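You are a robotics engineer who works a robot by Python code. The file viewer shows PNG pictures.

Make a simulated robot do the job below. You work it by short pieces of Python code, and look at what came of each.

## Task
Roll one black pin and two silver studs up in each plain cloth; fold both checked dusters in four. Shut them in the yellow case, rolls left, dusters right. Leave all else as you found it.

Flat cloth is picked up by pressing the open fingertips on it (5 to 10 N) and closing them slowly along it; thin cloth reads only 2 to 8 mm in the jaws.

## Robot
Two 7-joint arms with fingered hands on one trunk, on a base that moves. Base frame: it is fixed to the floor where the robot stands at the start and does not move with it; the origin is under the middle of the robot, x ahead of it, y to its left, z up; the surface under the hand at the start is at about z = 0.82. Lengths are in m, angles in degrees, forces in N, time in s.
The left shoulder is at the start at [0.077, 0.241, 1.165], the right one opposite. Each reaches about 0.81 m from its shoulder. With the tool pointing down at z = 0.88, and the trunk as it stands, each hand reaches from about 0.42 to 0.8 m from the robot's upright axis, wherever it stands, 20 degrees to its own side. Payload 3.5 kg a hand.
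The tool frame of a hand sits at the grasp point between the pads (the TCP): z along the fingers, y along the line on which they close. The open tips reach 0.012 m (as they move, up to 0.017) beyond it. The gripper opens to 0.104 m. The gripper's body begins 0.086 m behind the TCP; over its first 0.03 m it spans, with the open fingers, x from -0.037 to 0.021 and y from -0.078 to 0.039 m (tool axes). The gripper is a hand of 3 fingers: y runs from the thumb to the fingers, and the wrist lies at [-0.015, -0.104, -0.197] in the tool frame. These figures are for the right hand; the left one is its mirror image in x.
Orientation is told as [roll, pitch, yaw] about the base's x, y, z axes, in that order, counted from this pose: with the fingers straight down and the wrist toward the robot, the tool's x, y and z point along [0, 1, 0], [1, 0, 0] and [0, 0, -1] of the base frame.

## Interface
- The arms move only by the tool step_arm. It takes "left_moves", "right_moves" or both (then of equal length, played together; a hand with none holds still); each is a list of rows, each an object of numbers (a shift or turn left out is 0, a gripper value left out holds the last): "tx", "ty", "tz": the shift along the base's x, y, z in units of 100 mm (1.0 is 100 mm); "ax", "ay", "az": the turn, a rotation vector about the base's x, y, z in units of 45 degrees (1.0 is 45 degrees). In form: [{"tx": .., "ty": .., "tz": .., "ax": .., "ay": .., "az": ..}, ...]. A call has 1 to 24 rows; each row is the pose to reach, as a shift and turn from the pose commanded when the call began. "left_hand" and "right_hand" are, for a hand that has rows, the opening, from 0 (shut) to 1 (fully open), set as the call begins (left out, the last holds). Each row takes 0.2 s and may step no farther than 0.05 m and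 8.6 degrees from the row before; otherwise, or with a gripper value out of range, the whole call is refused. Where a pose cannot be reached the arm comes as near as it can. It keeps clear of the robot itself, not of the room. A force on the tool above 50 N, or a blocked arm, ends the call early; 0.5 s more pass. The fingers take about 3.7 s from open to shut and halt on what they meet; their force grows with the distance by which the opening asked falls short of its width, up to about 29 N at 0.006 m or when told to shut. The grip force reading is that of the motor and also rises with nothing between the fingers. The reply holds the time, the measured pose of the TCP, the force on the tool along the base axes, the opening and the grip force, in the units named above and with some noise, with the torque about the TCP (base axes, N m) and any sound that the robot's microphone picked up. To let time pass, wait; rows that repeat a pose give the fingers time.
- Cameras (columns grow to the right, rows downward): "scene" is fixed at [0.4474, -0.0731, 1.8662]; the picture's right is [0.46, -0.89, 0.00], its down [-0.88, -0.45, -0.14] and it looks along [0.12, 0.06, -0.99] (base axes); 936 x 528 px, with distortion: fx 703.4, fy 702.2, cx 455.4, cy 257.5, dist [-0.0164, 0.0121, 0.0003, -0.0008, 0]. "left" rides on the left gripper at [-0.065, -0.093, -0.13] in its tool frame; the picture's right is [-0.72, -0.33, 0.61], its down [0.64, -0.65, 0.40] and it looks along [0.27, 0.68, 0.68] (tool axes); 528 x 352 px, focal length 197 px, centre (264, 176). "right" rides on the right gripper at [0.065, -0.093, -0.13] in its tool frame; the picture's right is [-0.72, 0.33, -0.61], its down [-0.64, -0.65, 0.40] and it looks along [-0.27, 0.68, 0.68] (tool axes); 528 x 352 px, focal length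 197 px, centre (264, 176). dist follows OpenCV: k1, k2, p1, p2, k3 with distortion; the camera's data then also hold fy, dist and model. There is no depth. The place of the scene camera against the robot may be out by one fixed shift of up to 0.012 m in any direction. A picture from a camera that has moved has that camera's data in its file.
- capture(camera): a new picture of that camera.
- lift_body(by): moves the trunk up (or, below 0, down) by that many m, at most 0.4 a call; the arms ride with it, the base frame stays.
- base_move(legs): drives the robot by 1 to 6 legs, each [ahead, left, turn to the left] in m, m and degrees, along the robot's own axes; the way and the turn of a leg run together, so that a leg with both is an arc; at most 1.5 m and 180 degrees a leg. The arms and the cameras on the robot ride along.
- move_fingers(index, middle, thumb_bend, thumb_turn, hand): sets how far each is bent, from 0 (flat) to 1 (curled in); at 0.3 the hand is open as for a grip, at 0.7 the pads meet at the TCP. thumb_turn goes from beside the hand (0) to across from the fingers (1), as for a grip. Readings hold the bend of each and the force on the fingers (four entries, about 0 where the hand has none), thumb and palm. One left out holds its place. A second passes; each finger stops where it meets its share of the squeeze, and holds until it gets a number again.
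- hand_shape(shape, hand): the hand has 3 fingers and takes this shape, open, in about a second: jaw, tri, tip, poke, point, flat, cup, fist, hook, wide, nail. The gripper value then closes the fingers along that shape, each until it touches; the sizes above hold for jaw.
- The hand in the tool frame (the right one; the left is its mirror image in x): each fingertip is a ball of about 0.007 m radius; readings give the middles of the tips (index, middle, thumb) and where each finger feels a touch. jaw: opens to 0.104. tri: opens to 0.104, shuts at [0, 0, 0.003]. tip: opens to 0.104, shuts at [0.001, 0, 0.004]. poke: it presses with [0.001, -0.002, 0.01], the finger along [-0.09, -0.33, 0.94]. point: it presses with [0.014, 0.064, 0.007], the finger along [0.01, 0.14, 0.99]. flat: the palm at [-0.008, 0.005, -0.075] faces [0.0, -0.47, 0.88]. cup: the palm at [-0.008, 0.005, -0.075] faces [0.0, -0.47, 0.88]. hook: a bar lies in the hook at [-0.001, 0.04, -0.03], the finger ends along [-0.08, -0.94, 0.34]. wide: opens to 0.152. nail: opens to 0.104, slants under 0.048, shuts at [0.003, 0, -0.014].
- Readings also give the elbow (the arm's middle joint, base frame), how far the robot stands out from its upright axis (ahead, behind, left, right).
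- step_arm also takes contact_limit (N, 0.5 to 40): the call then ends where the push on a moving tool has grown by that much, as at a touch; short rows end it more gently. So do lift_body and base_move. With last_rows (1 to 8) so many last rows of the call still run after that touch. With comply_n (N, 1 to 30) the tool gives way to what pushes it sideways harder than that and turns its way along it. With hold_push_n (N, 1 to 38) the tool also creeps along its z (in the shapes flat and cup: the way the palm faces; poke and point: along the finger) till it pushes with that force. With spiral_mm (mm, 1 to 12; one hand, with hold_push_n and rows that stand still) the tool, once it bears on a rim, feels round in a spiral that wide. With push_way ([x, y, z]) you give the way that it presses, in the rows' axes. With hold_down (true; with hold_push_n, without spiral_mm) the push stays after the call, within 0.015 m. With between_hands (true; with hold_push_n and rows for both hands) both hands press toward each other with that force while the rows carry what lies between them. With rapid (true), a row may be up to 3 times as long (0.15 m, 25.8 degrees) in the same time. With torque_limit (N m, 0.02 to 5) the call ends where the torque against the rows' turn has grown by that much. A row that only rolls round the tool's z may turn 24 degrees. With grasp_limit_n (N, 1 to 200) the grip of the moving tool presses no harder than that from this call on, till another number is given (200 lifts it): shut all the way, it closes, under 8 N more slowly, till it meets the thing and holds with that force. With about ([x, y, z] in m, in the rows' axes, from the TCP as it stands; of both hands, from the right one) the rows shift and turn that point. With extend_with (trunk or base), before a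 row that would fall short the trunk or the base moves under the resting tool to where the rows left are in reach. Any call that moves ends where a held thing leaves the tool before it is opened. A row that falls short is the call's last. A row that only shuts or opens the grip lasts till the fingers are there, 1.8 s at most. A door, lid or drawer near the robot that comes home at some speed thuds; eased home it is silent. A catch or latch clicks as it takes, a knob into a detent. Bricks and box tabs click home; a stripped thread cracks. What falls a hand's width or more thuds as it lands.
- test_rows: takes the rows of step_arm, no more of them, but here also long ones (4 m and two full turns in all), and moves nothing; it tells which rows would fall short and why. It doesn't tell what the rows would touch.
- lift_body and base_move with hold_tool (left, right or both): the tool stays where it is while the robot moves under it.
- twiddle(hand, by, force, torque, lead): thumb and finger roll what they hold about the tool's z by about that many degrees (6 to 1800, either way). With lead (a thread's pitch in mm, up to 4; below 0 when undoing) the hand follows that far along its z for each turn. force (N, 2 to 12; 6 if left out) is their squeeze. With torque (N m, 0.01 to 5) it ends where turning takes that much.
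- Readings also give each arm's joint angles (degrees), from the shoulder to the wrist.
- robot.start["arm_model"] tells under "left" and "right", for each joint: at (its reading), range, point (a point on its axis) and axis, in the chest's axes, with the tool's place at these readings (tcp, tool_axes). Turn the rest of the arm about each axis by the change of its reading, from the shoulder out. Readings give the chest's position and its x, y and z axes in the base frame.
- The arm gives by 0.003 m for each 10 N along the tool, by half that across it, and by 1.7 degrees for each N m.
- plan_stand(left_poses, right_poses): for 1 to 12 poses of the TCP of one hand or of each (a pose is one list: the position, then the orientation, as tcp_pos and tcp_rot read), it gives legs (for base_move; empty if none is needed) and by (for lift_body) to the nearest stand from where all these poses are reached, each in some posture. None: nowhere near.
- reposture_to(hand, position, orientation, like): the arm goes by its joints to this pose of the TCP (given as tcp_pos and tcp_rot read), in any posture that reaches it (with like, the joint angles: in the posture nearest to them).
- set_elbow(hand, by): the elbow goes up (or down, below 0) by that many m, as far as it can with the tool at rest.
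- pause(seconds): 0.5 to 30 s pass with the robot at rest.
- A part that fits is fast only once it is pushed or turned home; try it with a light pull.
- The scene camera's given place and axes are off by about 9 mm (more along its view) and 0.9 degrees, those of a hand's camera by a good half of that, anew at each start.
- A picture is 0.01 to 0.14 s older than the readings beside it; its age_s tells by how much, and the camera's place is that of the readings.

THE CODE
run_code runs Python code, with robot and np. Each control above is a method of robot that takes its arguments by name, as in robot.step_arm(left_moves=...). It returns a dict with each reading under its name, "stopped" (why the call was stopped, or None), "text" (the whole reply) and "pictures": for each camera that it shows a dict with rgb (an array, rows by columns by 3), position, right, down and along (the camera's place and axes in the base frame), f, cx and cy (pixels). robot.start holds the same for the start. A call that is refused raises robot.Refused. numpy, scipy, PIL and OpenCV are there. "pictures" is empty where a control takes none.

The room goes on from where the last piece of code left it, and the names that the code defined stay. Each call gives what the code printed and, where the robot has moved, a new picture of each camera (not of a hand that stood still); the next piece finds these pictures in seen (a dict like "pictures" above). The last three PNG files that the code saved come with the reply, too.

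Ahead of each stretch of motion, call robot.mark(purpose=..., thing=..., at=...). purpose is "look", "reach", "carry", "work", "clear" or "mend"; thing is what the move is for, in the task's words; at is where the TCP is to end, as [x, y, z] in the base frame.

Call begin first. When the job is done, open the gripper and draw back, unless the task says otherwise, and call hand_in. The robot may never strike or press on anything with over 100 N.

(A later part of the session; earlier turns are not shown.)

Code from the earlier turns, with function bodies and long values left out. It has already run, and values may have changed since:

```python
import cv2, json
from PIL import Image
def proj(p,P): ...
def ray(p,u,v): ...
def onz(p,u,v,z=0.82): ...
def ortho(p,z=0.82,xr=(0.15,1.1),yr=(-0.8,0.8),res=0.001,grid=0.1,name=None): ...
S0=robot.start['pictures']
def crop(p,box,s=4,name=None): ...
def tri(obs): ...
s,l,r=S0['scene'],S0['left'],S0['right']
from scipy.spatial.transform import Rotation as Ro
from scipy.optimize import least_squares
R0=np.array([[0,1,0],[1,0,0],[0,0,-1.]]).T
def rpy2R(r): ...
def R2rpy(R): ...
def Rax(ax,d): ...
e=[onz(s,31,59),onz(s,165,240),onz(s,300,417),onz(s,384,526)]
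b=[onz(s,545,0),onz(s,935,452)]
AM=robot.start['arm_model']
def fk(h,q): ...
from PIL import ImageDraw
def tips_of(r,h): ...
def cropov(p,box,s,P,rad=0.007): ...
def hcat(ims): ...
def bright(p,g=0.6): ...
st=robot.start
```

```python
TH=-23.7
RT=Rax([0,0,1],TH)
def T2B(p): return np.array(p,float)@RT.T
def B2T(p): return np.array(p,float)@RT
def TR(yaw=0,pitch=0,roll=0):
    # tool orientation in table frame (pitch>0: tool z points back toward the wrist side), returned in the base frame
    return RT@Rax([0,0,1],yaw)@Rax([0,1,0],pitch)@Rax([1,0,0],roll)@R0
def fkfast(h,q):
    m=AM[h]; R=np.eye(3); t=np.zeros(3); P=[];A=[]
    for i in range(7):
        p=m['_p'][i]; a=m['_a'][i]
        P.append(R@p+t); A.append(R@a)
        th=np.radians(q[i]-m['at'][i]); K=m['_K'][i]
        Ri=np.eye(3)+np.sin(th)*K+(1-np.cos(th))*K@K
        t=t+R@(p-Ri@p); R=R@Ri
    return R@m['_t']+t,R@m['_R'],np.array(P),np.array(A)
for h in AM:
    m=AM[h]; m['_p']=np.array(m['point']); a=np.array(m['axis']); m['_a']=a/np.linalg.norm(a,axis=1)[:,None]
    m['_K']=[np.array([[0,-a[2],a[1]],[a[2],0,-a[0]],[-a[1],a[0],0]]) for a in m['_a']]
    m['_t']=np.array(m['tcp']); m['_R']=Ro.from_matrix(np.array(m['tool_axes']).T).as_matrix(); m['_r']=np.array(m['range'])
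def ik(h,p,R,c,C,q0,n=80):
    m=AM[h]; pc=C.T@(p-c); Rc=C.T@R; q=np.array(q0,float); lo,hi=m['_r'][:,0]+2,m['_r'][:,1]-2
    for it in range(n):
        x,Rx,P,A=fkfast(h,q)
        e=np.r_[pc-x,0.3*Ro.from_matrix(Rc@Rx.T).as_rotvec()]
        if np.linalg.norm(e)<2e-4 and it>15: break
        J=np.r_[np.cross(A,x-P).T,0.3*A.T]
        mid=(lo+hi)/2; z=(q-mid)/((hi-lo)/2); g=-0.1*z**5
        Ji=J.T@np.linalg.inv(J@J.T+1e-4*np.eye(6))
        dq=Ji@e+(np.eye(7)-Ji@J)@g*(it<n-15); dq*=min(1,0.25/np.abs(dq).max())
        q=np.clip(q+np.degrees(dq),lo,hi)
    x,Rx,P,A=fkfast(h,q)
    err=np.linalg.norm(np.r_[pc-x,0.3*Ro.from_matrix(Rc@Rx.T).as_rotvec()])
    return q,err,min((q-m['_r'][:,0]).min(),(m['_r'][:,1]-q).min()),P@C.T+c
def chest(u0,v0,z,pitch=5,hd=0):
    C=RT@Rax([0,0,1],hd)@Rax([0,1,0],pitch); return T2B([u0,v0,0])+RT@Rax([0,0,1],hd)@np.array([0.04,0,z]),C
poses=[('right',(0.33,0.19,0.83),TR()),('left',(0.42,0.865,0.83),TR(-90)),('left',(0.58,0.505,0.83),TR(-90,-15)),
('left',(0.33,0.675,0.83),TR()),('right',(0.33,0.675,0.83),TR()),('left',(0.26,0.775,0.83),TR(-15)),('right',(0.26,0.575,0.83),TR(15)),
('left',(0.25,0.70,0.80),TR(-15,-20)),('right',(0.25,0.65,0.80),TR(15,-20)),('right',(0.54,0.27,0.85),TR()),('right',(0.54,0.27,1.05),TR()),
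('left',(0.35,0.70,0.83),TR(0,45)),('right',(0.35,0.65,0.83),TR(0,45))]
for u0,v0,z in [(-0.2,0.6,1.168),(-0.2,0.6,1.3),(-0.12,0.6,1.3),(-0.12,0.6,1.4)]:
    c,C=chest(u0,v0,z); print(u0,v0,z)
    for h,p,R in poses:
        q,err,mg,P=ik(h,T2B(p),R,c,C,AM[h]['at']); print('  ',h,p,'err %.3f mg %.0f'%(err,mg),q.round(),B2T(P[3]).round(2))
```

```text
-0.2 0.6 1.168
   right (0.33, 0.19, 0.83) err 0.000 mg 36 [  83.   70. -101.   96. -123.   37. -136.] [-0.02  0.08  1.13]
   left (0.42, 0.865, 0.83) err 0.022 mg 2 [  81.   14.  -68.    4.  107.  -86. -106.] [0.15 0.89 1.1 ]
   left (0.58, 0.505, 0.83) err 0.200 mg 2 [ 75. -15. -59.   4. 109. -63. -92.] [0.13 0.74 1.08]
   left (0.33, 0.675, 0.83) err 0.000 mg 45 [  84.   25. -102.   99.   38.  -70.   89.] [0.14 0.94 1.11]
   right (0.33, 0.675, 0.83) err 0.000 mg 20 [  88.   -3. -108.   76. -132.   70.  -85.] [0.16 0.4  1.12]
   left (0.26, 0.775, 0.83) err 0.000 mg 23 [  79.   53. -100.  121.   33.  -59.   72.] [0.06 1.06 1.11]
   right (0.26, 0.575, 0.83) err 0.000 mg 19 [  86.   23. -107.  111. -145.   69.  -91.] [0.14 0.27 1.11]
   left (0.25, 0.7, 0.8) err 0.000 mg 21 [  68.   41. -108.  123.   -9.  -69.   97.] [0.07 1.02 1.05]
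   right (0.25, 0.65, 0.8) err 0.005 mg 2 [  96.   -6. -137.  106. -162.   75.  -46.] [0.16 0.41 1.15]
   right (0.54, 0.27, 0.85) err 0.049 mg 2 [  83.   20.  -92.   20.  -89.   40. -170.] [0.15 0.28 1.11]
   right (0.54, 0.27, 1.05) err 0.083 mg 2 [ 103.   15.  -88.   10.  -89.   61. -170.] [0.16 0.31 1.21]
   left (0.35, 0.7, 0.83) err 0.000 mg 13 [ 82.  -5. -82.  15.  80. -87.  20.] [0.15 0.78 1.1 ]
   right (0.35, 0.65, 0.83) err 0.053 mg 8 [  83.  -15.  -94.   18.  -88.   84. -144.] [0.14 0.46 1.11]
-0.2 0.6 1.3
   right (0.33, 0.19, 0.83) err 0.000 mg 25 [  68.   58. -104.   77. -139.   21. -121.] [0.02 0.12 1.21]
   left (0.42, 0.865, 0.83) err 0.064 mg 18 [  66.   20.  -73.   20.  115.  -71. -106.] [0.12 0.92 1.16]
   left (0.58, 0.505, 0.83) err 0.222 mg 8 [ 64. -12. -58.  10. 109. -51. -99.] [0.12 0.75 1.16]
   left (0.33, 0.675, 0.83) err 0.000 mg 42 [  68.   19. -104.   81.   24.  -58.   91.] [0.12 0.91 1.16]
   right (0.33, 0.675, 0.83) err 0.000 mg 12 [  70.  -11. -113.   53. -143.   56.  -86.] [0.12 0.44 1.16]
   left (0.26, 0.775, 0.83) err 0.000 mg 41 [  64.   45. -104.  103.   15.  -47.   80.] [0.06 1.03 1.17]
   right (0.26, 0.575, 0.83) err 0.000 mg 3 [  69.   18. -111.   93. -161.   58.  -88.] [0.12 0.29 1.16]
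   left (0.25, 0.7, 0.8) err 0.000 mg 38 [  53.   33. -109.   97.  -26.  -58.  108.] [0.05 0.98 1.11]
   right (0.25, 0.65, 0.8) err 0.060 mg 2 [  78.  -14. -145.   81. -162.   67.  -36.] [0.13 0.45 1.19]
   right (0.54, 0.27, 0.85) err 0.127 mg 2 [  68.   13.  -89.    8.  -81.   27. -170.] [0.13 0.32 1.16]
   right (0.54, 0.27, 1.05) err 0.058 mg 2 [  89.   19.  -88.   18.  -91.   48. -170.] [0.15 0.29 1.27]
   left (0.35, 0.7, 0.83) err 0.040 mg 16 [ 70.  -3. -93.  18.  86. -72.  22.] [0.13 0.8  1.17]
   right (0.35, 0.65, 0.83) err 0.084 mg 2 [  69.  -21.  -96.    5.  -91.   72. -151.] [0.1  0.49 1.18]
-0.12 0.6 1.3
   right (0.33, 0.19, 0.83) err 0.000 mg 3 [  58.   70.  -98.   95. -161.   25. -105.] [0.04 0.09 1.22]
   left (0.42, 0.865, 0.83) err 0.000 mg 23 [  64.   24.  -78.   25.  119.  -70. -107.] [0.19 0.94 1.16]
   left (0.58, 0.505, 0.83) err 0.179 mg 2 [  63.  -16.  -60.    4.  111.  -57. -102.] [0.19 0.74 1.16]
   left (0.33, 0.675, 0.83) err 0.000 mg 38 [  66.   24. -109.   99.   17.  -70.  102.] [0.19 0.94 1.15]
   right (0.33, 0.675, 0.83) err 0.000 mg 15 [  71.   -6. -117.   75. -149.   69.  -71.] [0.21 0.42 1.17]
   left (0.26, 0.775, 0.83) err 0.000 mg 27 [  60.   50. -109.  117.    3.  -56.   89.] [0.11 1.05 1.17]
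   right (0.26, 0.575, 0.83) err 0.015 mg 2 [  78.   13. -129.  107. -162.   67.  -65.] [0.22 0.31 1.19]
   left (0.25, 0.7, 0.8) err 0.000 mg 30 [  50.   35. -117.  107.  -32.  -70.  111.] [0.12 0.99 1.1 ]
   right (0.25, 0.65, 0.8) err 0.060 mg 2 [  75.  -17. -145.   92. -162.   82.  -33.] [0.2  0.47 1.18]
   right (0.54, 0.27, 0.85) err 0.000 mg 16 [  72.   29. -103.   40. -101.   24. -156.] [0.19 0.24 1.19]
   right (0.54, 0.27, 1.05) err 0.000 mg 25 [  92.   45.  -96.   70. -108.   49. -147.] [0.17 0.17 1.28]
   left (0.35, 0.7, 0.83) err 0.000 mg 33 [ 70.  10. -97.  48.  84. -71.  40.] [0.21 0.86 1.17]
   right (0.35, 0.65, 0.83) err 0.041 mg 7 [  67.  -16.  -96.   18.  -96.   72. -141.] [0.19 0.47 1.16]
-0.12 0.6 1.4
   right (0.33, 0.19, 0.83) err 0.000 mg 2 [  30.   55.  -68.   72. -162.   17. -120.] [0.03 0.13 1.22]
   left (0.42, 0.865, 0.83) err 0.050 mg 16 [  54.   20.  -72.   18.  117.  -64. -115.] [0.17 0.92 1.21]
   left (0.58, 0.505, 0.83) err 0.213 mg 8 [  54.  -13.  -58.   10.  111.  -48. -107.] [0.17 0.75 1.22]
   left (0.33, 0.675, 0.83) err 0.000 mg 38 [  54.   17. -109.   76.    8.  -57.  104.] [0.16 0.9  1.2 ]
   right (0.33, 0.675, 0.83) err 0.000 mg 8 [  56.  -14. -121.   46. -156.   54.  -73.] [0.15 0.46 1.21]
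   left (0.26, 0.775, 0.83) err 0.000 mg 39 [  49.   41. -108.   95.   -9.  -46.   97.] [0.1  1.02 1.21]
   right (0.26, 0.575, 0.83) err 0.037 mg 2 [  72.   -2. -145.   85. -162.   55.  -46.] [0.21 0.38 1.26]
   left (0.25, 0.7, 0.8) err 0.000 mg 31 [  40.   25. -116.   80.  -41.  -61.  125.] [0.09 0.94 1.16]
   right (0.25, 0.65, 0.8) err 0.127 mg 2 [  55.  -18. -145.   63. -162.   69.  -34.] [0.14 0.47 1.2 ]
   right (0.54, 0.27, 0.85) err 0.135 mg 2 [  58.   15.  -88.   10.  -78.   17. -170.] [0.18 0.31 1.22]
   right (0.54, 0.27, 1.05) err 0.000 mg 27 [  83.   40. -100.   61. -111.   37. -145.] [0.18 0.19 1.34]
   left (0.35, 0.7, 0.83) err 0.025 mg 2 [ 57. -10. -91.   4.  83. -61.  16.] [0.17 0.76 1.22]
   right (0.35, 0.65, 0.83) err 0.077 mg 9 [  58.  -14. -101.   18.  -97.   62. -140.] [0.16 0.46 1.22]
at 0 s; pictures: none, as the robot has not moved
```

```python
for z in (0.6,0.7,0.8,0.9,1.0):
    print(z,B2T(onz(l,134,312,z)),B2T(onz(l,92,311,z)),B2T(onz(l,154,232,z)))
QL=np.array(AM['left']['at']); QR=np.array([129.5,61.6,-76.5,121.2,91.3,-98.2,59.4])
print(fk('right',QR)[0],fk('right',AM['right']['at'])[0])
Q0={'left':QL,'right':QR}
poses=[('right',(0.30,0.19,0.83),TR()),('right',(0.36,0.44,0.83),TR()),('left',(0.42,0.865,0.83),TR(-90)),
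('left',(0.33,0.675,0.83),TR()),('right',(0.33,0.675,0.83),TR()),('left',(0.26,0.775,0.83),TR(-15)),('right',(0.26,0.575,0.83),TR(15)),
('left',(0.25,0.70,0.80),TR(-15,-20)),('right',(0.25,0.65,0.80),TR(15,-20)),('right',(0.53,0.675,0.83),TR()),
('left',(0.35,0.70,0.83),TR(0,45)),('right',(0.35,0.65,0.83),TR(0,45))]
for u0,v0,z in [(-0.17,0.66,1.168),(-0.15,0.675,1.168)]:
    c,C=chest(u0,v0,z,9); c=c+T2B([0.017,0,0]); print(u0,v0,z)
    for h,p,R in poses:
        q,err,mg,P=ik(h,T2B(p),R,c,C,Q0[h]); print('  ',h,p,'err %.3f mg %.0f'%(err,mg),q.round(),B2T(P[3]).round(2))
def tobj(p,u,v,z): return B2T(onz(p,u,v,z))
for nm,a,b in [('pin front',(311,328),(397,428)),('pin rear',(337,285),(412,393)),('stud B',(322,127),(403,71))]:
    print(nm,tobj(s,*a,0.828),tobj(s,*b,0.828))
print('C',tobj(s,309,268,0.828),tobj(l,392,310,0.828),tobj(l,320,303,0.828))
print('A',tobj(s,103,26,0.828),tobj(l,225,314,0.828))
```

```text
0.6 [0.2866 2.0921 0.6   ] [0.2683 2.9894 0.6   ] [0.8788 2.1319 0.6   ]
0.7 [0.2984 1.8627 0.7   ] [0.2824 2.6475 0.7   ] [0.8164 1.8976 0.7   ]
0.8 [0.3102 1.6333 0.8   ] [0.2965 2.3057 0.8   ] [0.7539 1.6632 0.8   ]
0.9 [0.322 1.404 0.9  ] [0.3106 1.9639 0.9   ] [0.6915 1.4289 0.9   ]
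1.0 [0.3338 1.1746 1.    ] [0.3247 1.622  1.    ] [0.6291 1.1945 1.    ]
[ 0.3651 -0.2553  0.0809] [ 0.3651 -0.2549  0.0808]
-0.17 0.66 1.168
   right (0.3, 0.19, 0.83) err 0.000 mg 40 [  84.   87. -101.  104.   60.  -32.   34.] [-0.05  0.12  1.15]
   right (0.36, 0.44, 0.83) err 0.000 mg 33 [ 83.  52. -96. 111.  36. -62.  76.] [0.11 0.2  1.1 ]
   left (0.42, 0.865, 0.83) err 0.000 mg 43 [ 79.  30. -76.  50. 111. -72. -80.] [0.17 1.03 1.08]
   left (0.33, 0.675, 0.83) err 0.000 mg 36 [  88.   16. -104.  103.   38.  -79.   99.] [0.2  0.96 1.1 ]
   right (0.33, 0.675, 0.83) err 0.000 mg 34 [  87.   11. -103.   99.   38.  -80.   98.] [0.2  0.39 1.1 ]
   left (0.26, 0.775, 0.83) err 0.000 mg 15 [  83.   43. -103.  129.   28.  -72.   84.] [0.13 1.09 1.09]
   right (0.26, 0.575, 0.83) err 0.000 mg 17 [  82.   37. -102.  127.   28.  -75.   86.] [0.15 0.26 1.08]
   left (0.25, 0.7, 0.8) err 0.000 mg 19 [  72.   28. -113.  125.   -8.  -85.  102.] [0.15 1.02 1.03]
   right (0.25, 0.65, 0.8) err 0.000 mg 22 [  71.   23. -111.  122.   -7.  -87.  100.] [0.16 0.33 1.02]
   right (0.53, 0.675, 0.83) err 0.010 mg 2 [ 84. -21. -86.   6.  55. -45.  40.] [0.17 0.55 1.1 ]
   left (0.35, 0.7, 0.83) err 0.000 mg 26 [ 87.   3. -94.  47.  90. -84.  44.] [0.2  0.89 1.1 ]
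   right (0.35, 0.65, 0.83) err 0.000 mg 19 [ 87.  -4. -94.  39.  90. -85.  43.] [0.2  0.47 1.1 ]
-0.15 0.675 1.168
   right (0.3, 0.19, 0.83) err 0.000 mg 39 [  85.   91. -103.  105.   63.  -30.   31.] [-0.05  0.13  1.15]
   right (0.36, 0.44, 0.83) err 0.000 mg 28 [ 82.  56. -97. 116.  35. -62.  77.] [0.11 0.2  1.11]
   left (0.42, 0.865, 0.83) err 0.000 mg 47 [ 78.  34. -77.  61. 110. -68. -74.] [0.18 1.06 1.07]
   left (0.33, 0.675, 0.83) err 0.000 mg 34 [  89.   14. -106.  105.   38.  -81.  103.] [0.22 0.96 1.1 ]
   right (0.33, 0.675, 0.83) err 0.000 mg 32 [  87.   14. -103.  105.   37.  -83.  101.] [0.22 0.39 1.09]
   left (0.26, 0.775, 0.83) err 0.000 mg 12 [  83.   40. -105.  132.   26.  -76.   88.] [0.16 1.09 1.09]
   right (0.26, 0.575, 0.83) err 0.000 mg 12 [  81.   41. -103.  132.   26.  -77.   87.] [0.16 0.26 1.08]
   left (0.25, 0.7, 0.8) err 0.000 mg 18 [  73.   24. -116.  126.   -8.  -90.  104.] [0.18 1.01 1.03]
   right (0.25, 0.65, 0.8) err 0.000 mg 18 [  69.   25. -112.  126.  -10.  -89.  100.] [0.17 0.33 1.01]
   right (0.53, 0.675, 0.83) err 0.000 mg 19 [ 85.  -4. -94.  40.  51. -54.  59.] [0.22 0.49 1.09]
   left (0.35, 0.7, 0.83) err 0.000 mg 27 [ 87.   4. -95.  54.  90. -84.  50.] [0.22 0.91 1.1 ]
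   right (0.35, 0.65, 0.83) err 0.000 mg 27 [ 87.   4. -95.  54.  90. -84.  50.] [0.22 0.44 1.1 ]
pin front [0.2991 0.2774 0.828 ] [0.3081 0.0849 0.828 ]
pin rear [0.3677 0.3037 0.828 ] [0.3559 0.1103 0.828 ]
stud B [0.4985 0.5109 0.828 ] [0.6509 0.5036 0.828 ]
C [0.3509 0.35   0.828 ] [0.3524 0.3593 0.828 ] [0.3634 0.5217 0.828 ]
A [0.3318 0.8583 0.828 ] [0.3281 0.8765 0.828 ]
at 0 s; pictures: none, as the robot has not moved
```

```python
LOG=[(k,v) for k,v in S0.items()]
last=robot.start
def upd(r):
    global last
    last=r
    for k,v in r.get('pictures',{}).items(): LOG.append((k,v))
    return r
def pose(h): return np.array(last[h+'_tcp_pos']),rpy2R(last[h+'_tcp_rot'])
def tpose(h):
    p,R=pose(h); M=RT.T@R@R0.T
    return B2T(p),Ro.from_matrix(M).as_euler('ZYX',degrees=True)
def show(hs=('left','right')):
    for h in hs:
        p,a=tpose(h)
        print(h,'T',p.round(4),'ypr',a.round(1),'F',B2T(last[h+'_contact_force']).round(1),'open',last[h+'_opening'],'grip',last[h+'_grip_force'],'q',np.round(last[h+'_joint angles']).astype(int))
    x,y,hd=last['robot x, y, heading']
    print('t',last['clock'],'base',B2T([x,y,0])[:2],round(hd-TH,1),'stopped',last['stopped'])
def leg_to(u,v,hd=0,frm=None):
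    x,y,h=frm if frm is not None else last['robot x, y, heading']
    d=T2B([u,v,0])-np.array([x,y,0]); dh=(hd+TH-h); t=np.radians(dh)
    dl=Rax([0,0,1],-(h+dh/2))@d/(np.sinc(t/2/np.pi))
    return [float(dl[0]),float(dl[1]),float(dh)]
def mark(purpose,thing,atT): robot.mark(purpose=purpose,thing=thing,at=[float(x) for x in T2B(atT)])
def orthoT(p,z=0.82,ur=(0.15,0.95),vr=(-0.6,1.0),res=0.001,grid=0.05,name=None,g=1.0):
    us=np.arange(ur[1],ur[0],-res); vs=np.arange(vr[1],vr[0],-res)
    U,V=np.meshgrid(us,vs,indexing='ij')
    uv=proj(p,T2B(np.stack([U.ravel(),V.ravel(),np.full(U.size,z)],1))).astype(np.float32)
    im=cv2.remap(np.ascontiguousarray(p['rgb']),uv[:,0].reshape(U.shape),uv[:,1].reshape(U.shape),cv2.INTER_CUBIC)
    if g!=1: im=(255*(im/255.)**g).astype(np.uint8)
    if grid:
        ov=im.copy(); lab=[]
        for x in np.arange(np.ceil(ur[0]/grid-1e-6)*grid,ur[1],grid):
            r=int(round((ur[1]-x)/res)); cv2.line(ov,(0,r),(im.shape[1],r),(255,255,255),1); lab.append(('%.2f'%x,(2,r-2)))
        for y in np.arange(np.ceil(vr[0]/grid-1e-6)*grid,vr[1],grid):
            c=int(round((vr[1]-y)/res)); cv2.line(ov,(c,0),(c,im.shape[0]),(255,255,255),1); lab.append(('%.2f'%y,(c+2,12)))
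        im=cv2.addWeighted(im,0.75,ov,0.25,0)
        for t,o in lab: cv2.putText(im,t,o,0,0.4,(0,255,255),1)
    im=Image.fromarray(im)
    if name: im.save(name)
    return im
leg=leg_to(-0.16,0.675); print(leg)
mark('reach','silver studs and black pin for the green cloth',(0.36,0.44,0.93))
r=upd(robot.base_move(legs=[leg])); print(r['text']); show()
```

```text
[-0.018719706042170166, 0.6984139553928275, -23.7]
clock: 3.9
left_tcp_pos: [0.6832, 0.5946, 1.268]
left_tcp_rot: [0.0, 0.0, -23.6]
left_contact_force: [-0.3, 0.2, 1.0]
left_wrist_torque: [0.02, 0.02, 0.0]
left_opening: 0.1036
left_grip_force: 0.0
left_shape: jaw
left_bend: [0.3, 0.3, 0.3, 0.97]
left_finger forces: [0.1, 0.0, 0.1, 0.1, 0.0, 0.0]
left_fingertips: [[-0.0068, 0.0576, 0.0041], [0.0112, 0.0589, 0.004], [0.0007, -0.0591, 0.0023]]
left_joint angles: [133.0, 29.6, -81.0, 81.1, 86.1, -96.9, 51.1]
left_elbow: [0.546, 0.887, 1.322]
right_tcp_pos: [0.4144, 0.2678, 1.1892]
right_tcp_rot: [0.0, 0.1, -23.6]
right_contact_force: [0.2, -0.1, -0.2]
right_wrist_torque: [0.0, 0.0, 0.0]
right_opening: 0.1036
right_grip_force: 0.1
right_shape: jaw
right_bend: [0.3, 0.3, 0.3, 0.97]
right_finger forces: [0.0, 0.1, 0.1, 0.0, 0.0, 0.0]
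right_fingertips: [[0.0059, 0.0585, 0.0028], [-0.0114, 0.0583, 0.0036], [0.0, -0.0598, 0.0011]]
right_joint angles: [129.5, 61.5, -76.5, 121.2, -88.7, 98.2, -120.6]
right_elbow: [0.125, 0.1351, 1.256]
trunk travel left (down, up): [-0.262, 0.492]
robot x, y, heading: [0.1213, 0.6744, -23.3]
stands out: [0.62, 0.24, 0.43, 0.56]
chest position: [0.1742, 0.6508, 1.168]
chest axes: [[0.9047, -0.395, -0.16], [0.4002, 0.9164, 0.0004], [0.1465, -0.0644, 0.9871]]
left T [0.3866 0.8191 1.268 ] ypr [0.1 0.  0. ] F [-0.4  0.1  1. ] open 0.1036 grip 0.0 q [133  30 -81  81  86 -97  51]
right T [0.2718 0.4118 1.1892] ypr [ 0.1  0.1 -0. ] F [ 0.2 -0.  -0.2] open 0.1036 grip 0.1 q [ 130   62  -76  121  -89   98 -121]
t 3.9 base [-0.16    0.6663] 0.4 stopped None
at 4 s; pictures: scene, right, left
```

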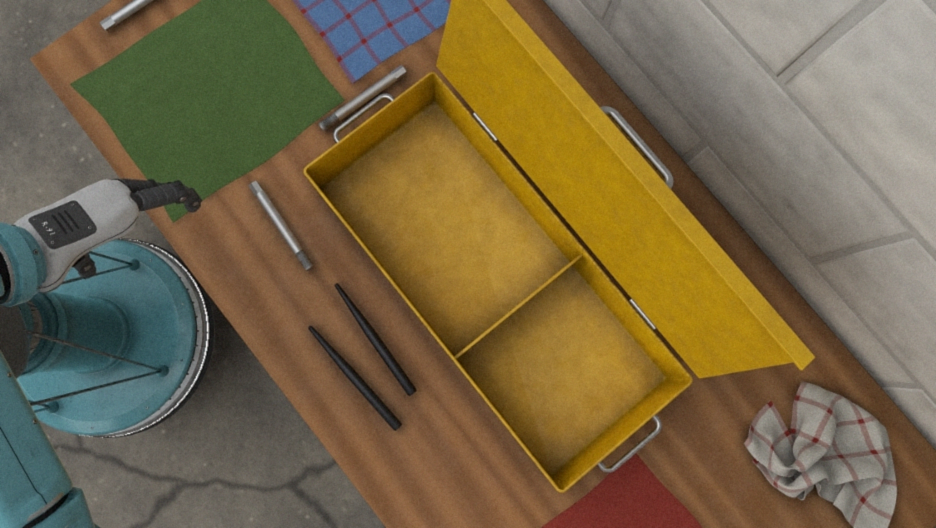

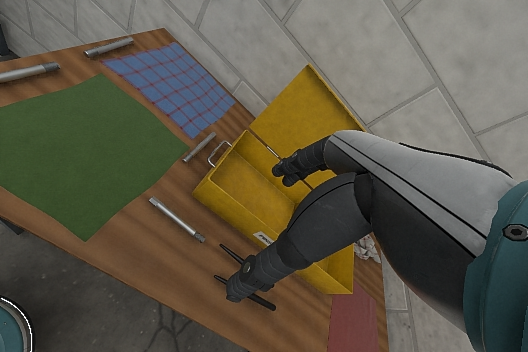

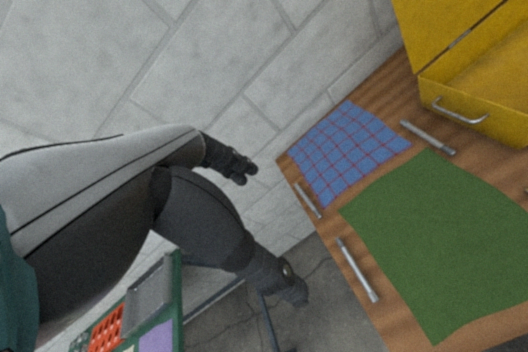

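```python
S1=dict(seen); 
for k,v in S1.items(): LOG.append((k,v))
kw=dict(ur=(0.18,0.95),vr=(0.0,0.95),res=0.0008)
orthoT(S1['scene'],name='a.png',**kw);orthoT(S1['right'],name='b.png',**kw);orthoT(S1['left'],name='c.png',**kw);
print(S1['scene']['position'],S1['right']['position'],len(LOG))
```

```text
[ 0.4474 -0.0731  1.8662] [0.3557 0.3638 1.32  ] 6
at 4 s; pictures: a.png, b.png, c.png
```

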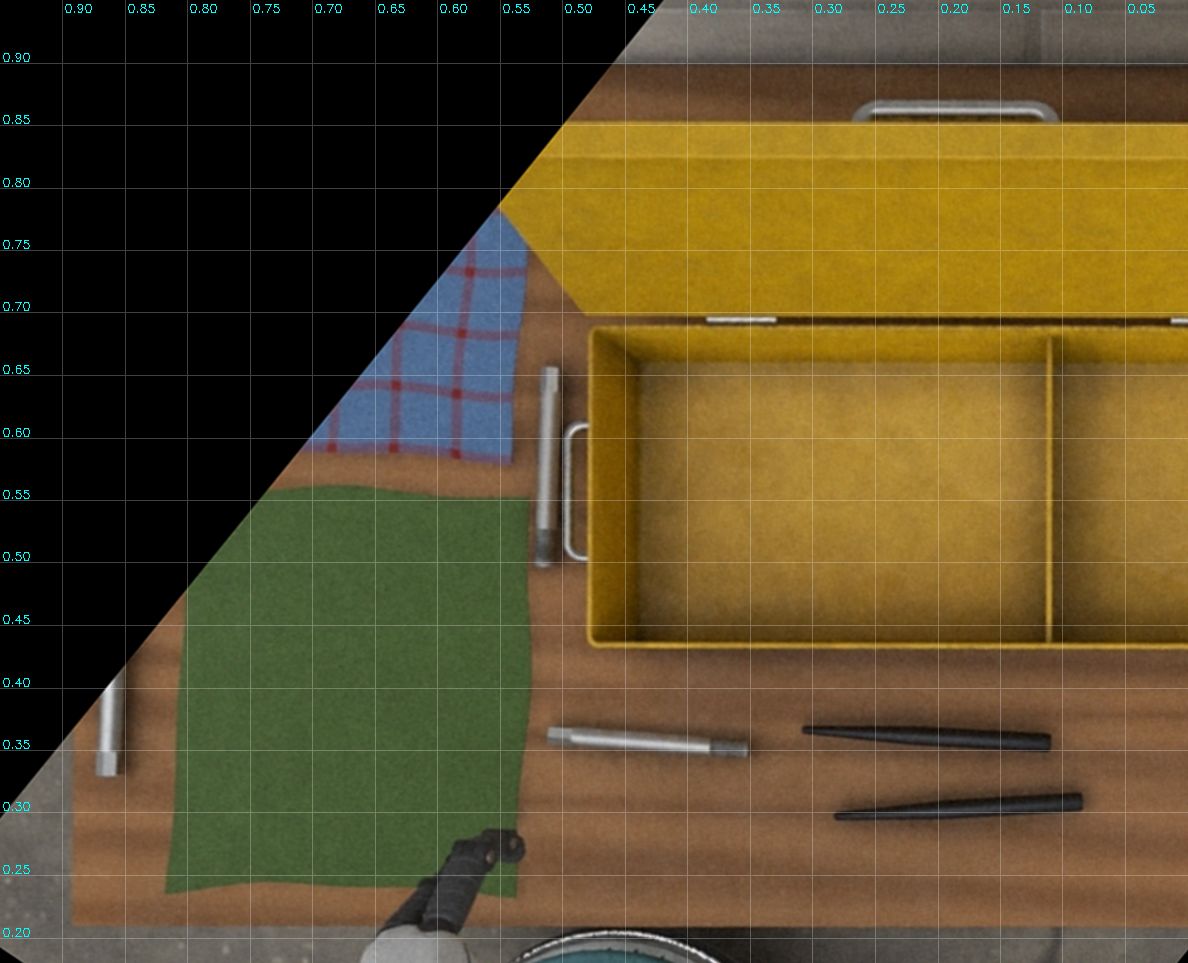

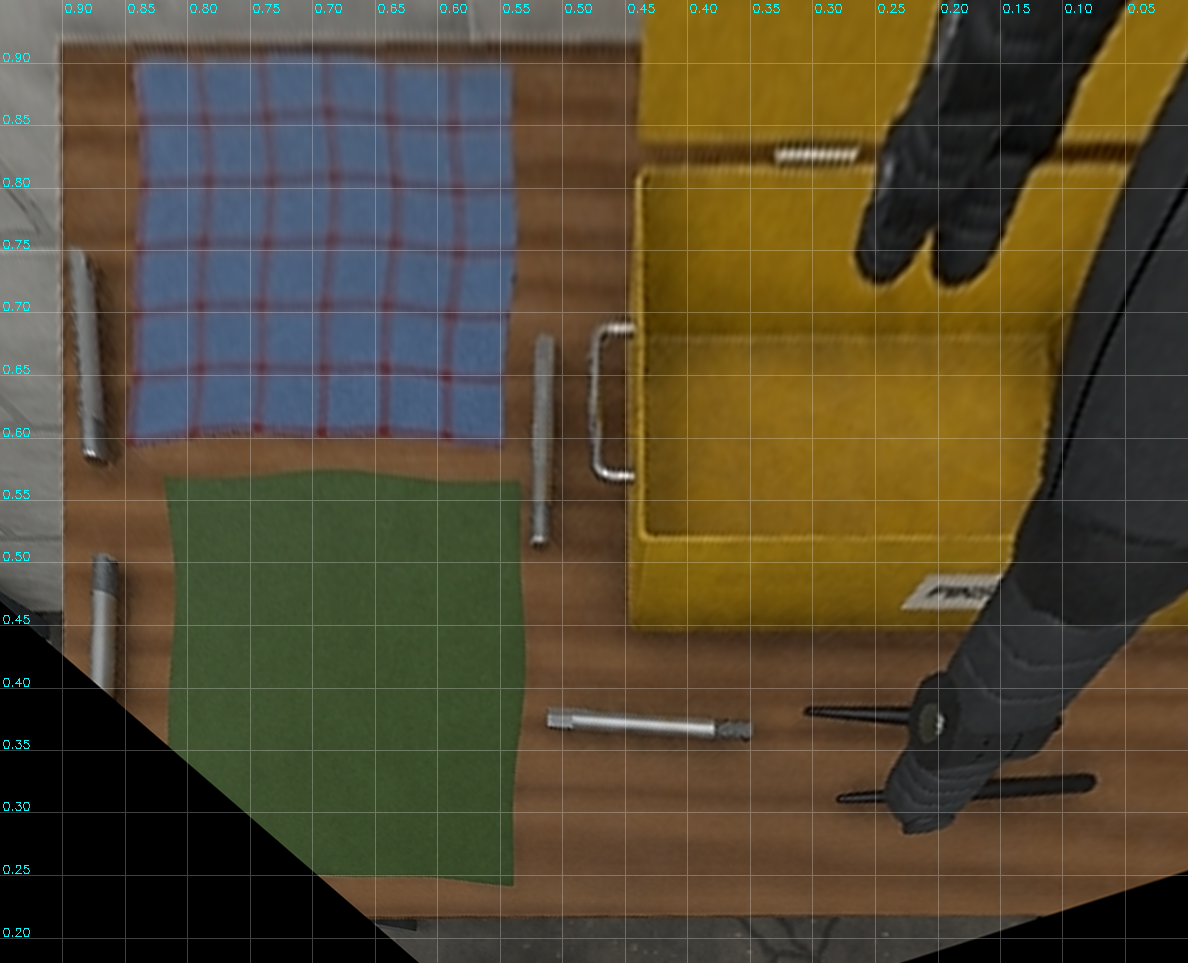

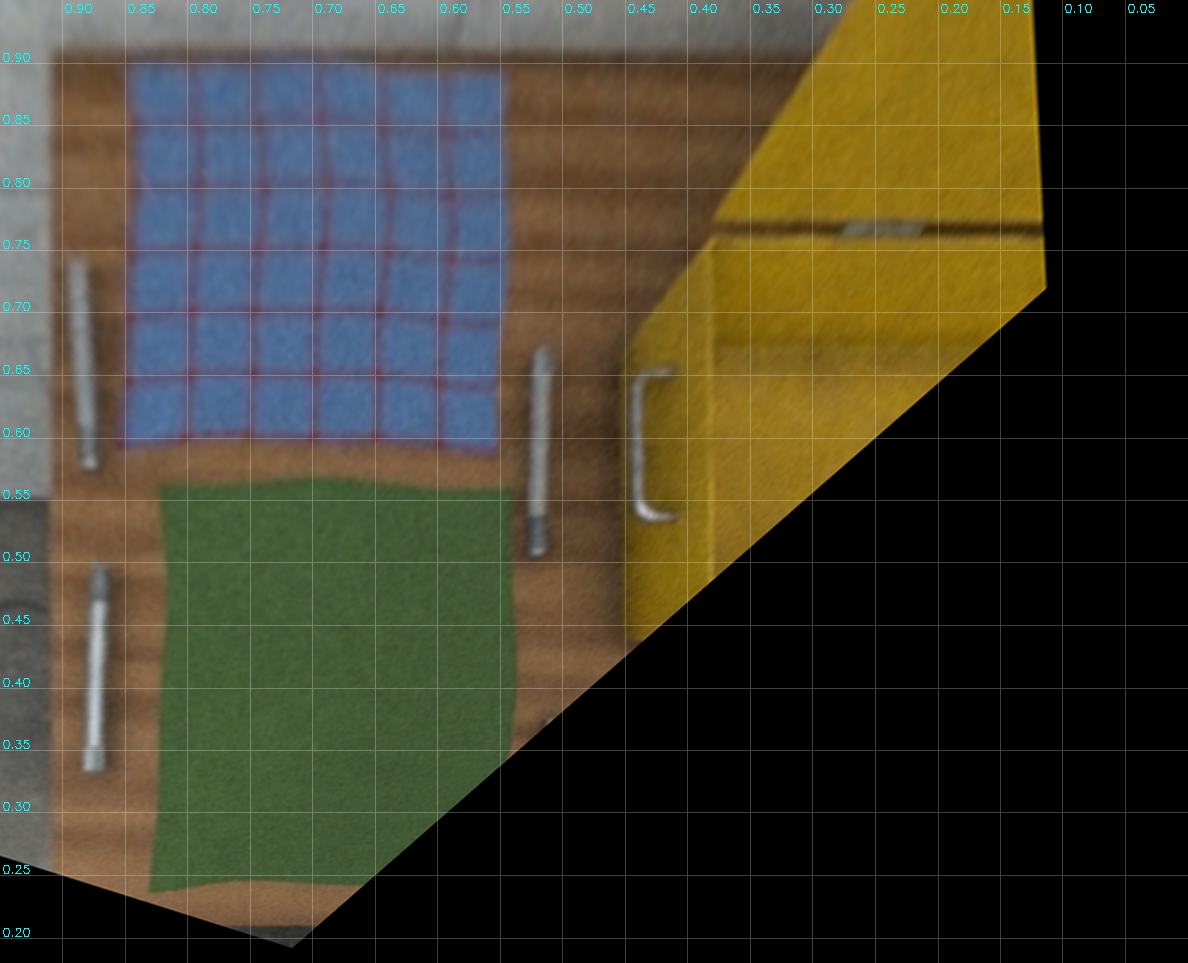

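```python
def chest_now(): return np.array(last['chest position']),np.array(last['chest axes']).T
c,C=chest_now()
qa=np.array(last['right_joint angles'])
for zt in (1.05,1.0):
    qb,err,mg,P=ik('right',T2B((0.355,0.435,zt)),TR(-4),c,C,QR); print(qb.round(),err,mg)
    for t in np.linspace(0,1,11):
        q=qa+(qb-qa)*t; x,Rx,P,A=fkfast('right',q); x=C@x+c; Rx=C@Rx
        print(round(t,1),B2T(x).round(3),'cam',B2T(x+Rx@np.array([0.065,-0.093,-0.13])).round(3),'wrist',B2T(C@P[5]+c).round(3))
print(robot.test_rows(left_moves=[{'tx':1.0}])['text'])
```

```text
[112.  56. -88. 120.  68. -83.  68.] 1.2775948709748704e-05 24.360606006861744
0.0 [0.272 0.412 1.189] cam [0.179 0.477 1.32 ] wrist [0.168 0.397 1.387]
0.1 [0.248 0.509 1.192] cam [0.185 0.502 1.353] wrist [0.179 0.4   1.375]
0.2 [0.221 0.584 1.235] cam [0.207 0.504 1.387] wrist [0.19  0.403 1.363]
0.3 [0.217 0.624 1.302] cam [0.248 0.485 1.4  ] wrist [0.2   0.406 1.35 ]
0.4 [0.249 0.628 1.363] cam [0.291 0.461 1.377] wrist [0.209 0.409 1.336]
0.5 [0.31  0.604 1.391] cam [0.317 0.445 1.325] wrist [0.217 0.412 1.322]
0.6 [0.379 0.566 1.371] cam [0.316 0.445 1.264] wrist [0.225 0.416 1.308]
0.7 [0.429 0.525 1.306] cam [0.295 0.46  1.219] wrist [0.233 0.419 1.293]
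0.8 [0.443 0.489 1.216] cam [0.271 0.481 1.198] wrist [0.239 0.422 1.278]
0.9 [0.416 0.46  1.123] cam [0.262 0.499 1.191] wrist [0.245 0.424 1.263]
1.0 [0.355 0.435 1.05 ] cam [0.267 0.506 1.18 ] wrist [0.25  0.427 1.247]
[105.  57. -90. 122.  60. -79.  71.] 1.334412599863264e-05 22.30326263081548
0.0 [0.272 0.412 1.189] cam [0.179 0.477 1.32 ] wrist [0.168 0.397 1.387]
0.1 [0.25  0.507 1.186] cam [0.188 0.502 1.347] wrist [0.181 0.4   1.371]
0.2 [0.226 0.581 1.221] cam [0.214 0.504 1.375] wrist [0.194 0.403 1.354]
0.3 [0.223 0.622 1.279] cam [0.255 0.487 1.381] wrist [0.205 0.407 1.336]
0.4 [0.256 0.629 1.332] cam [0.299 0.463 1.352] wrist [0.215 0.41  1.318]
0.5 [0.316 0.609 1.353] cam [0.324 0.447 1.295] wrist [0.224 0.413 1.299]
0.6 [0.382 0.574 1.329] cam [0.32  0.447 1.23 ] wrist [0.232 0.416 1.279]
0.7 [0.43  0.534 1.262] cam [0.296 0.461 1.182] wrist [0.238 0.419 1.259]
0.8 [0.443 0.497 1.17 ] cam [0.272 0.482 1.157] wrist [0.244 0.422 1.239]
0.9 [0.416 0.464 1.076] cam [0.262 0.499 1.145] wrist [0.247 0.425 1.218]
1.0 [0.355 0.435 1.   ] cam [0.267 0.506 1.13 ] wrist [0.25  0.427 1.197]
every row is in reach
left fingertips at the last pose, as now bent (base frame): [[0.834, 0.566, 1.265], [0.842, 0.582, 1.264], [0.729, 0.619, 1.266]]
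at 4 s; pictures: scene
```

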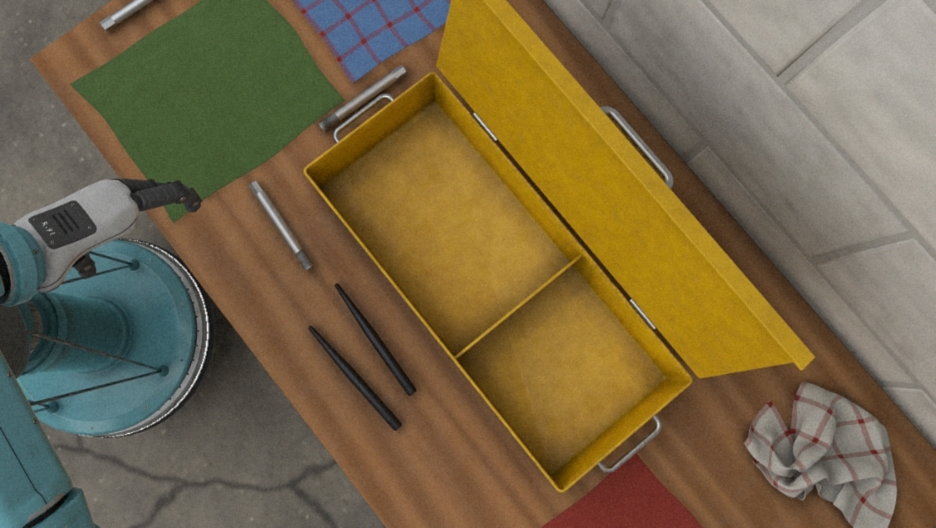

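```python
from scipy.interpolate import PchipInterpolator
def _path(h,wps,start=None):
    p0,Rs=pose(h) if start is None else start
    P=[np.zeros(3)];W=[np.zeros(3)]
    for p,R in wps:
        P.append(T2B(p)-p0); W.append(Ro.from_matrix((Rs if R is None else R)@Rs.T).as_rotvec())
    return np.array(P),np.array(W)
def mkrows(paths,v=0.035,w=7.0,nmin=2,ease=True):
    # paths: dict hand->(P,W), same number of waypoints; returns rows per hand
    K=len(next(iter(paths.values()))[0]); seg=np.zeros(K-1)
    for P,W in paths.values():
        seg=np.maximum(seg,np.maximum(np.linalg.norm(np.diff(P,axis=0),axis=1)/v,np.degrees(np.linalg.norm(np.diff(W,axis=0),axis=1))/w))
    seg=np.maximum(seg,0.3); tt=np.r_[0,np.cumsum(seg)]
    n=max(nmin,int(np.ceil(tt[-1]+(1.5 if ease else 0))))
    while True:
        sp=np.ones(n)
        if ease and n>=4: sp[0]=0.5; sp[-1]=0.35; sp[-2]=0.75
        ts=np.cumsum(sp)/sp.sum()*tt[-1]; out={}; ok=True
        for h,(P,W) in paths.items():
            X=PchipInterpolator(tt,np.c_[P,W])(ts); X0=np.r_[np.zeros((1,6)),X]
            dp=np.linalg.norm(np.diff(X0[:,:3],axis=0),axis=1).max()
            rr=Ro.from_rotvec(X0[:,3:]); dw=np.degrees((rr[1:]*rr[:-1].inv()).magnitude()).max()
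            if dp>0.049 or dw>8.4: ok=False
            out[h]=[rowof(x[:3],x[3:]) for x in X]
        if ok: return out
        n+=1
def rowof(d,w=(0,0,0)):
    w=np.degrees(np.array(w,float))/45
    return dict(tx=float(d[0]*10),ty=float(d[1]*10),tz=float(d[2]*10),ax=float(w[0]),ay=float(w[1]),az=float(w[2]))
def rowT(dT,w=(0,0,0)): return rowof(T2B(dT),T2B(np.radians(w)))
def _rebase(rows,b):
    pb=np.array([b['tx'],b['ty'],b['tz']])/10; Rb=Ro.from_rotvec(np.radians(45*np.array([b['ax'],b['ay'],b['az']])))
    return [rowof(np.array([r['tx'],r['ty'],r['tz']])/10-pb,(Ro.from_rotvec(np.radians(45*np.array([r['ax'],r['ay'],r['az']])))*Rb.inv()).as_rotvec()) for r in rows]
def play(rows,lo=None,ro=None,test=False,**kw):
    n=len(next(iter(rows.values())))
    if test:
        step=int(np.ceil(n/24)); idx=list(range(n-1,-1,-step))[::-1]
        t=robot.test_rows(**{h+'_moves':[r[i] for i in idx] for h,r in rows.items()})['text']; print(n,'rows:',t[:600]); return t
    i=0
    while i<n:
        m=min(24,n-i) if n-i<=24 else int(np.ceil((n-i)/np.ceil((n-i)/24)))
        a={h+'_moves':(r[i:i+m] if i==0 else _rebase(r[i:i+m],r[i-1])) for h,r in rows.items()}
        if lo is not None and 'left' in rows: a['left_hand']=float(np.clip(lo/0.104,0,1))
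        if ro is not None and 'right' in rows: a['right_hand']=float(np.clip(ro/0.104,0,1))
        r=upd(robot.step_arm(**a,**kw)); i+=m
        if r['stopped']: print('STOPPED:',r['stopped']); break
    return r
def go(L=None,R=None,lo=None,ro=None,v=0.035,w=7.0,nmin=2,test=False,ease=True,**kw):
    paths={}
    if L is not None: paths['left']=_path('left',L)
    if R is not None: paths['right']=_path('right',R)
    return play(mkrows(paths,v,w,nmin,ease),lo,ro,test,**kw)
def snap(cams=('scene','left','right')):
    o={}
    for c in cams:
        r=robot.capture(camera=c); o[c]=r['pictures'][c]; LOG.append((c,o[c]))
    return o
Lw=[((0.415,0.867,0.92),TR(-90))]
go(L=Lw,test=True)
mark('reach','silver stud left of the green cloth',Lw[-1][0])
r=go(L=Lw,lo=0.04); show(); print(r['pictures'].keys(), r['left_fingertips'])
```

```text
15 rows: every row is in reach
left fingertips at the last pose, as now bent (base frame): [[0.7, 0.577, 0.917], [0.715, 0.569, 0.916], [0.752, 0.682, 0.918]]
left T [0.4142 0.8679 0.9201] ypr [-90.1  -0.3  -0.1] F [0.1 0.  1.8] open 0.039 grip 0.0 q [ 86  38 -74  66 111 -77 -68]
right T [0.2716 0.4127 1.1895] ypr [ 0.1  0.1 -0. ] F [ 0.2 -0.   0.4] open 0.1036 grip 0.0 q [ 130   62  -76  121  -89   98 -121]
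t 7.2 base [-0.1599  0.6666] 0.4 stopped None
dict_keys([]) [[-0.006, 0.0259, 0.0041], [0.0112, 0.0273, 0.004], [-0.0005, -0.0267, 0.0032]]
at 7 s; pictures: scene, left
```

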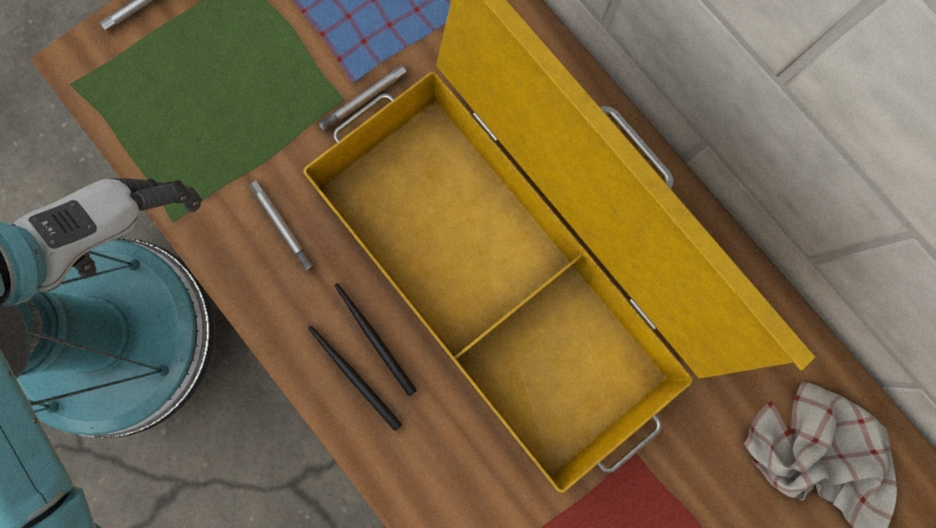

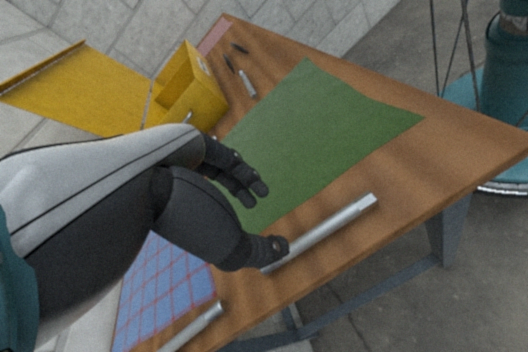

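```python
S2=dict(seen)
CAL={'scene':np.zeros(6),'left':np.zeros(6),'right':np.zeros(6)}
def fix(cam,p,cal=None):
    x=(cal or CAL)[cam]; A=np.array([p['right'],p['down'],p['along']]).T
    q=dict(p); q['position']=np.array(p['position'])+A@x[:3]; B=A@Ro.from_rotvec(x[3:]).as_matrix()
    q['right'],q['down'],q['along']=B.T; return q
VIEWS=[('scene',S1['scene']),('right',S1['right']),('left',S1['left']),('left',S0['left']),('right',S0['right']),('left',S2['left'])]
def patch(p,P,half,res=0.0007,blur=0.002):
    g=np.arange(half,-half-1e-9,-res); U,V=np.meshgrid(P[0]+g,P[1]+g,indexing='ij')
    uv=proj(p,T2B(np.stack([U.ravel(),V.ravel(),np.full(U.size,P[2])],1))).astype(np.float32)
    H,W=p['rgb'].shape[:2]; ok=(uv[:,0]>0)&(uv[:,0]<W-1)&(uv[:,1]>0)&(uv[:,1]<H-1)
    im=cv2.remap(p['rgb'].astype(np.float32),uv[:,0].reshape(U.shape),uv[:,1].reshape(U.shape),cv2.INTER_LINEAR,borderMode=cv2.BORDER_REPLICATE)
    return cv2.GaussianBlur(im,(0,0),blur/res),ok.mean()
# features: name, (u,v,z) rough, reference view
FE=[('gNL',(0.237,0.822,0.821),2),('gNR',(0.236,0.538,0.821),0),('gFR',(0.558,0.533,0.821),1),('gFL',(0.565,0.82,0.821),2),
('bNR',(0.59,0.547,0.821),1),('bNL',(0.594,0.85,0.821),2),('d1',(0.645,0.593,0.821),1),('d2',(0.652,0.643,0.821),1),('d3',(0.695,0.59,0.821),1),('d4',(0.60,0.692,0.821),1),
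('d5',(0.655,0.79,0.821),1),('d6',(0.755,0.74,0.821),1),('d7',(0.81,0.685,0.821),1),
('tNL',(0.21,0.897,0.82),0),('Ch',(0.365,0.508,0.827),0),('Ct',(0.355,0.355,0.827),0),('p1t',(0.37,0.305,0.824),0),('p2t',(0.30,0.28,0.824),0),('p1b',(0.357,0.112,0.827),0),('p2b',(0.31,0.087,0.827),0),
('Ah',(0.333,0.868,0.827),2),('At',(0.49,0.868,0.827),2),('Dn',(0.575,0.875,0.827),2),('Bn',(0.503,0.515,0.827),0),('Bf',(0.66,0.513,0.827),0),('rFL',(0.565,-0.165,0.821),0)]
def match(FE,VIEWS,half=0.022,srch=0.02,thr=0.8,res=0.0007):
    obs=[]
    for k,(nm,P,ref) in enumerate(FE):
        P=np.array(P); pr=fix(*VIEWS[ref]); t,ok=patch(pr,P,half,res)
        for j,(cam,p) in enumerate(VIEWS):
            q=fix(cam,p); im,ok=patch(q,P,half+srch,res)
            if ok<0.75: continue
            sc=cv2.matchTemplate(im,t,cv2.TM_CCOEFF_NORMED); _,mx,_,(x,y)=cv2.minMaxLoc(sc)
            if mx<thr or x in(0,sc.shape[1]-1) or y in (0,sc.shape[0]-1): continue
            dx=0.5*(sc[y,x-1]-sc[y,x+1])/(sc[y,x-1]-2*sc[y,x]+sc[y,x+1]); dy=0.5*(sc[y-1,x]-sc[y+1,x])/(sc[y-1,x]-2*sc[y,x]+sc[y+1,x])
            Q=P+np.array([srch-(y+dy)*res,srch-(x+dx)*res,0])
            obs.append((k,j,proj(q,T2B(Q))[0],mx))
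    return obs
def ba(FE,VIEWS,obs,extra=None,zfix=None):
    ks=sorted({o[0] for o in obs if sum(1 for b in obs if b[0]==o[0])>1}); obs=[o for o in obs if o[0] in ks]; ix={k:i for i,k in enumerate(ks)}
    x0=np.r_[CAL['scene'],CAL['left'],CAL['right'],0,np.array([FE[k][1][:2] for k in ks]).ravel()]
    def un(x): return {'scene':x[:6],'left':x[6:12],'right':x[12:18]},x[18],x[19:].reshape(-1,2)
    def f(x):
        cal,dz,XY=un(x); V=[fix(c,p,cal) for c,p in VIEWS]; r=[]
        for k,j,uv,m in obs: r+=list((proj(V[j],T2B([*XY[ix[k]],FE[k][1][2]+dz]))[0]-uv)/0.6)
        r+=list(x[:3]/0.01)+list(x[3:6]/0.01)+list(x[6:9]/0.003)+list(x[9:12]/0.006)+list(x[12:15]/0.003)+list(x[15:18]/0.006)
        r+=[dz/0.005] if zfix is None else [(0.82+dz-zfix)/0.0005]
        if extra: r+=extra(cal)
        return np.array(r)
    s_=least_squares(f,x0,loss='soft_l1',x_scale=0.01); cal,dz,XY=un(s_.x); r=f(s_.x)[:2*len(obs)].reshape(-1,2)*0.6
    for c in cal: CAL[c]=cal[c].copy(); print(c,(cal[c][:3]*1000).round(1),np.degrees(cal[c][3:]).round(2))
    print('dz',dz,'n',len(obs),'med',np.median(np.linalg.norm(r,axis=1)),'bad',[(FE[o[0]][0],o[1],e.round(1).tolist()) for o,e in zip(obs,r) if np.linalg.norm(e)>1.5])
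    return {FE[k][0]:XY[ix[k]] for k in ks},dz
for it in range(2):
    obs=match(FE,VIEWS); pts,dz=ba(FE,VIEWS,obs)
print([sum(1 for o in obs if o[1]==j) for j in range(len(VIEWS))])
```

```text
scene [  2.6  -2.9 -12.2] [ 0.32  0.03 -0.19]
left [2.6 0.1 0.9] [ 0.28  0.08 -0.18]
right [-1.9  1.  -3.6] [-0.02 -0.09  0.11]
dz 0.0027068032791015577 n 70 med 0.27848650009608417 bad [('gNL', 0, [-0.6, -1.5]), ('gFR', 2, [-1.5, 1.3])]
scene [  4.1  -2.  -12.4] [ 0.35 -0.02 -0.24]
left [3.5 0.2 1.1] [ 0.25  0.01 -0.24]
right [-2.4 -0.5 -4.2] [-0.16 -0.06  0.06]
dz 0.0021190527655363333 n 75 med 0.2756246365124486 bad [('gNL', 0, [-0.4, -1.5]), ('gFR', 2, [-1.6, 1.5]), ('bNL', 5, [2.4, 0.5])]
[19, 19, 15, 13, 3, 8]
at 7 s; pictures: none, as the robot has not moved
```

```python
ZT=0.822
kw=dict(ur=(0.2,0.76),vr=(0.76,0.94),res=0.0006,grid=0.02)
hcat([orthoT(fix('left',S2['left']),z=ZT+0.007,**kw),orthoT(fix('left',S1['left']),z=ZT+0.007,**kw),orthoT(fix('right',S1['right']),z=ZT+0.007,**kw),orthoT(fix('scene',S1['scene']),z=ZT+0.007,**kw)]).save('a.png')
cropov(bright(fix('left',S2['left'])),(200,130,400,300),5,tips_of(last,'left')).save('b.png')
print({k:v.round(4) for k,v in pts.items()})
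```

```text
{'gNL': array([0.2382, 0.8254]), 'gNR': array([0.2367, 0.5366]), 'gFR': array([0.5563, 0.5335]), 'gFL': array([0.5632, 0.8205]), 'bNR': array([0.5885, 0.5478]), 'bNL': array([0.5929, 0.8494]), 'd1': array([0.6431, 0.5924]), 'd2': array([0.6503, 0.6421]), 'd3': array([0.6932, 0.5891]), 'd4': array([0.5988, 0.6915]), 'd5': array([0.6531, 0.7899]), 'd6': array([0.7529, 0.7398]), 'd7': array([0.8074, 0.6848]), 'Ch': array([0.365, 0.506]), 'Ct': array([0.3552, 0.3539]), 'p1t': array([0.3703, 0.3036]), 'p2t': array([0.3004, 0.2791]), 'p1b': array([0.3577, 0.1101]), 'p2b': array([0.3105, 0.0862]), 'Ah': array([0.3317, 0.8673]), 'At': array([0.4896, 0.8681]), 'Dn': array([0.5752, 0.8745]), 'Bf': array([0.6603, 0.5117]), 'rFL': array([ 0.5654, -0.1649])}
at 7 s; pictures: a.png, b.png
```

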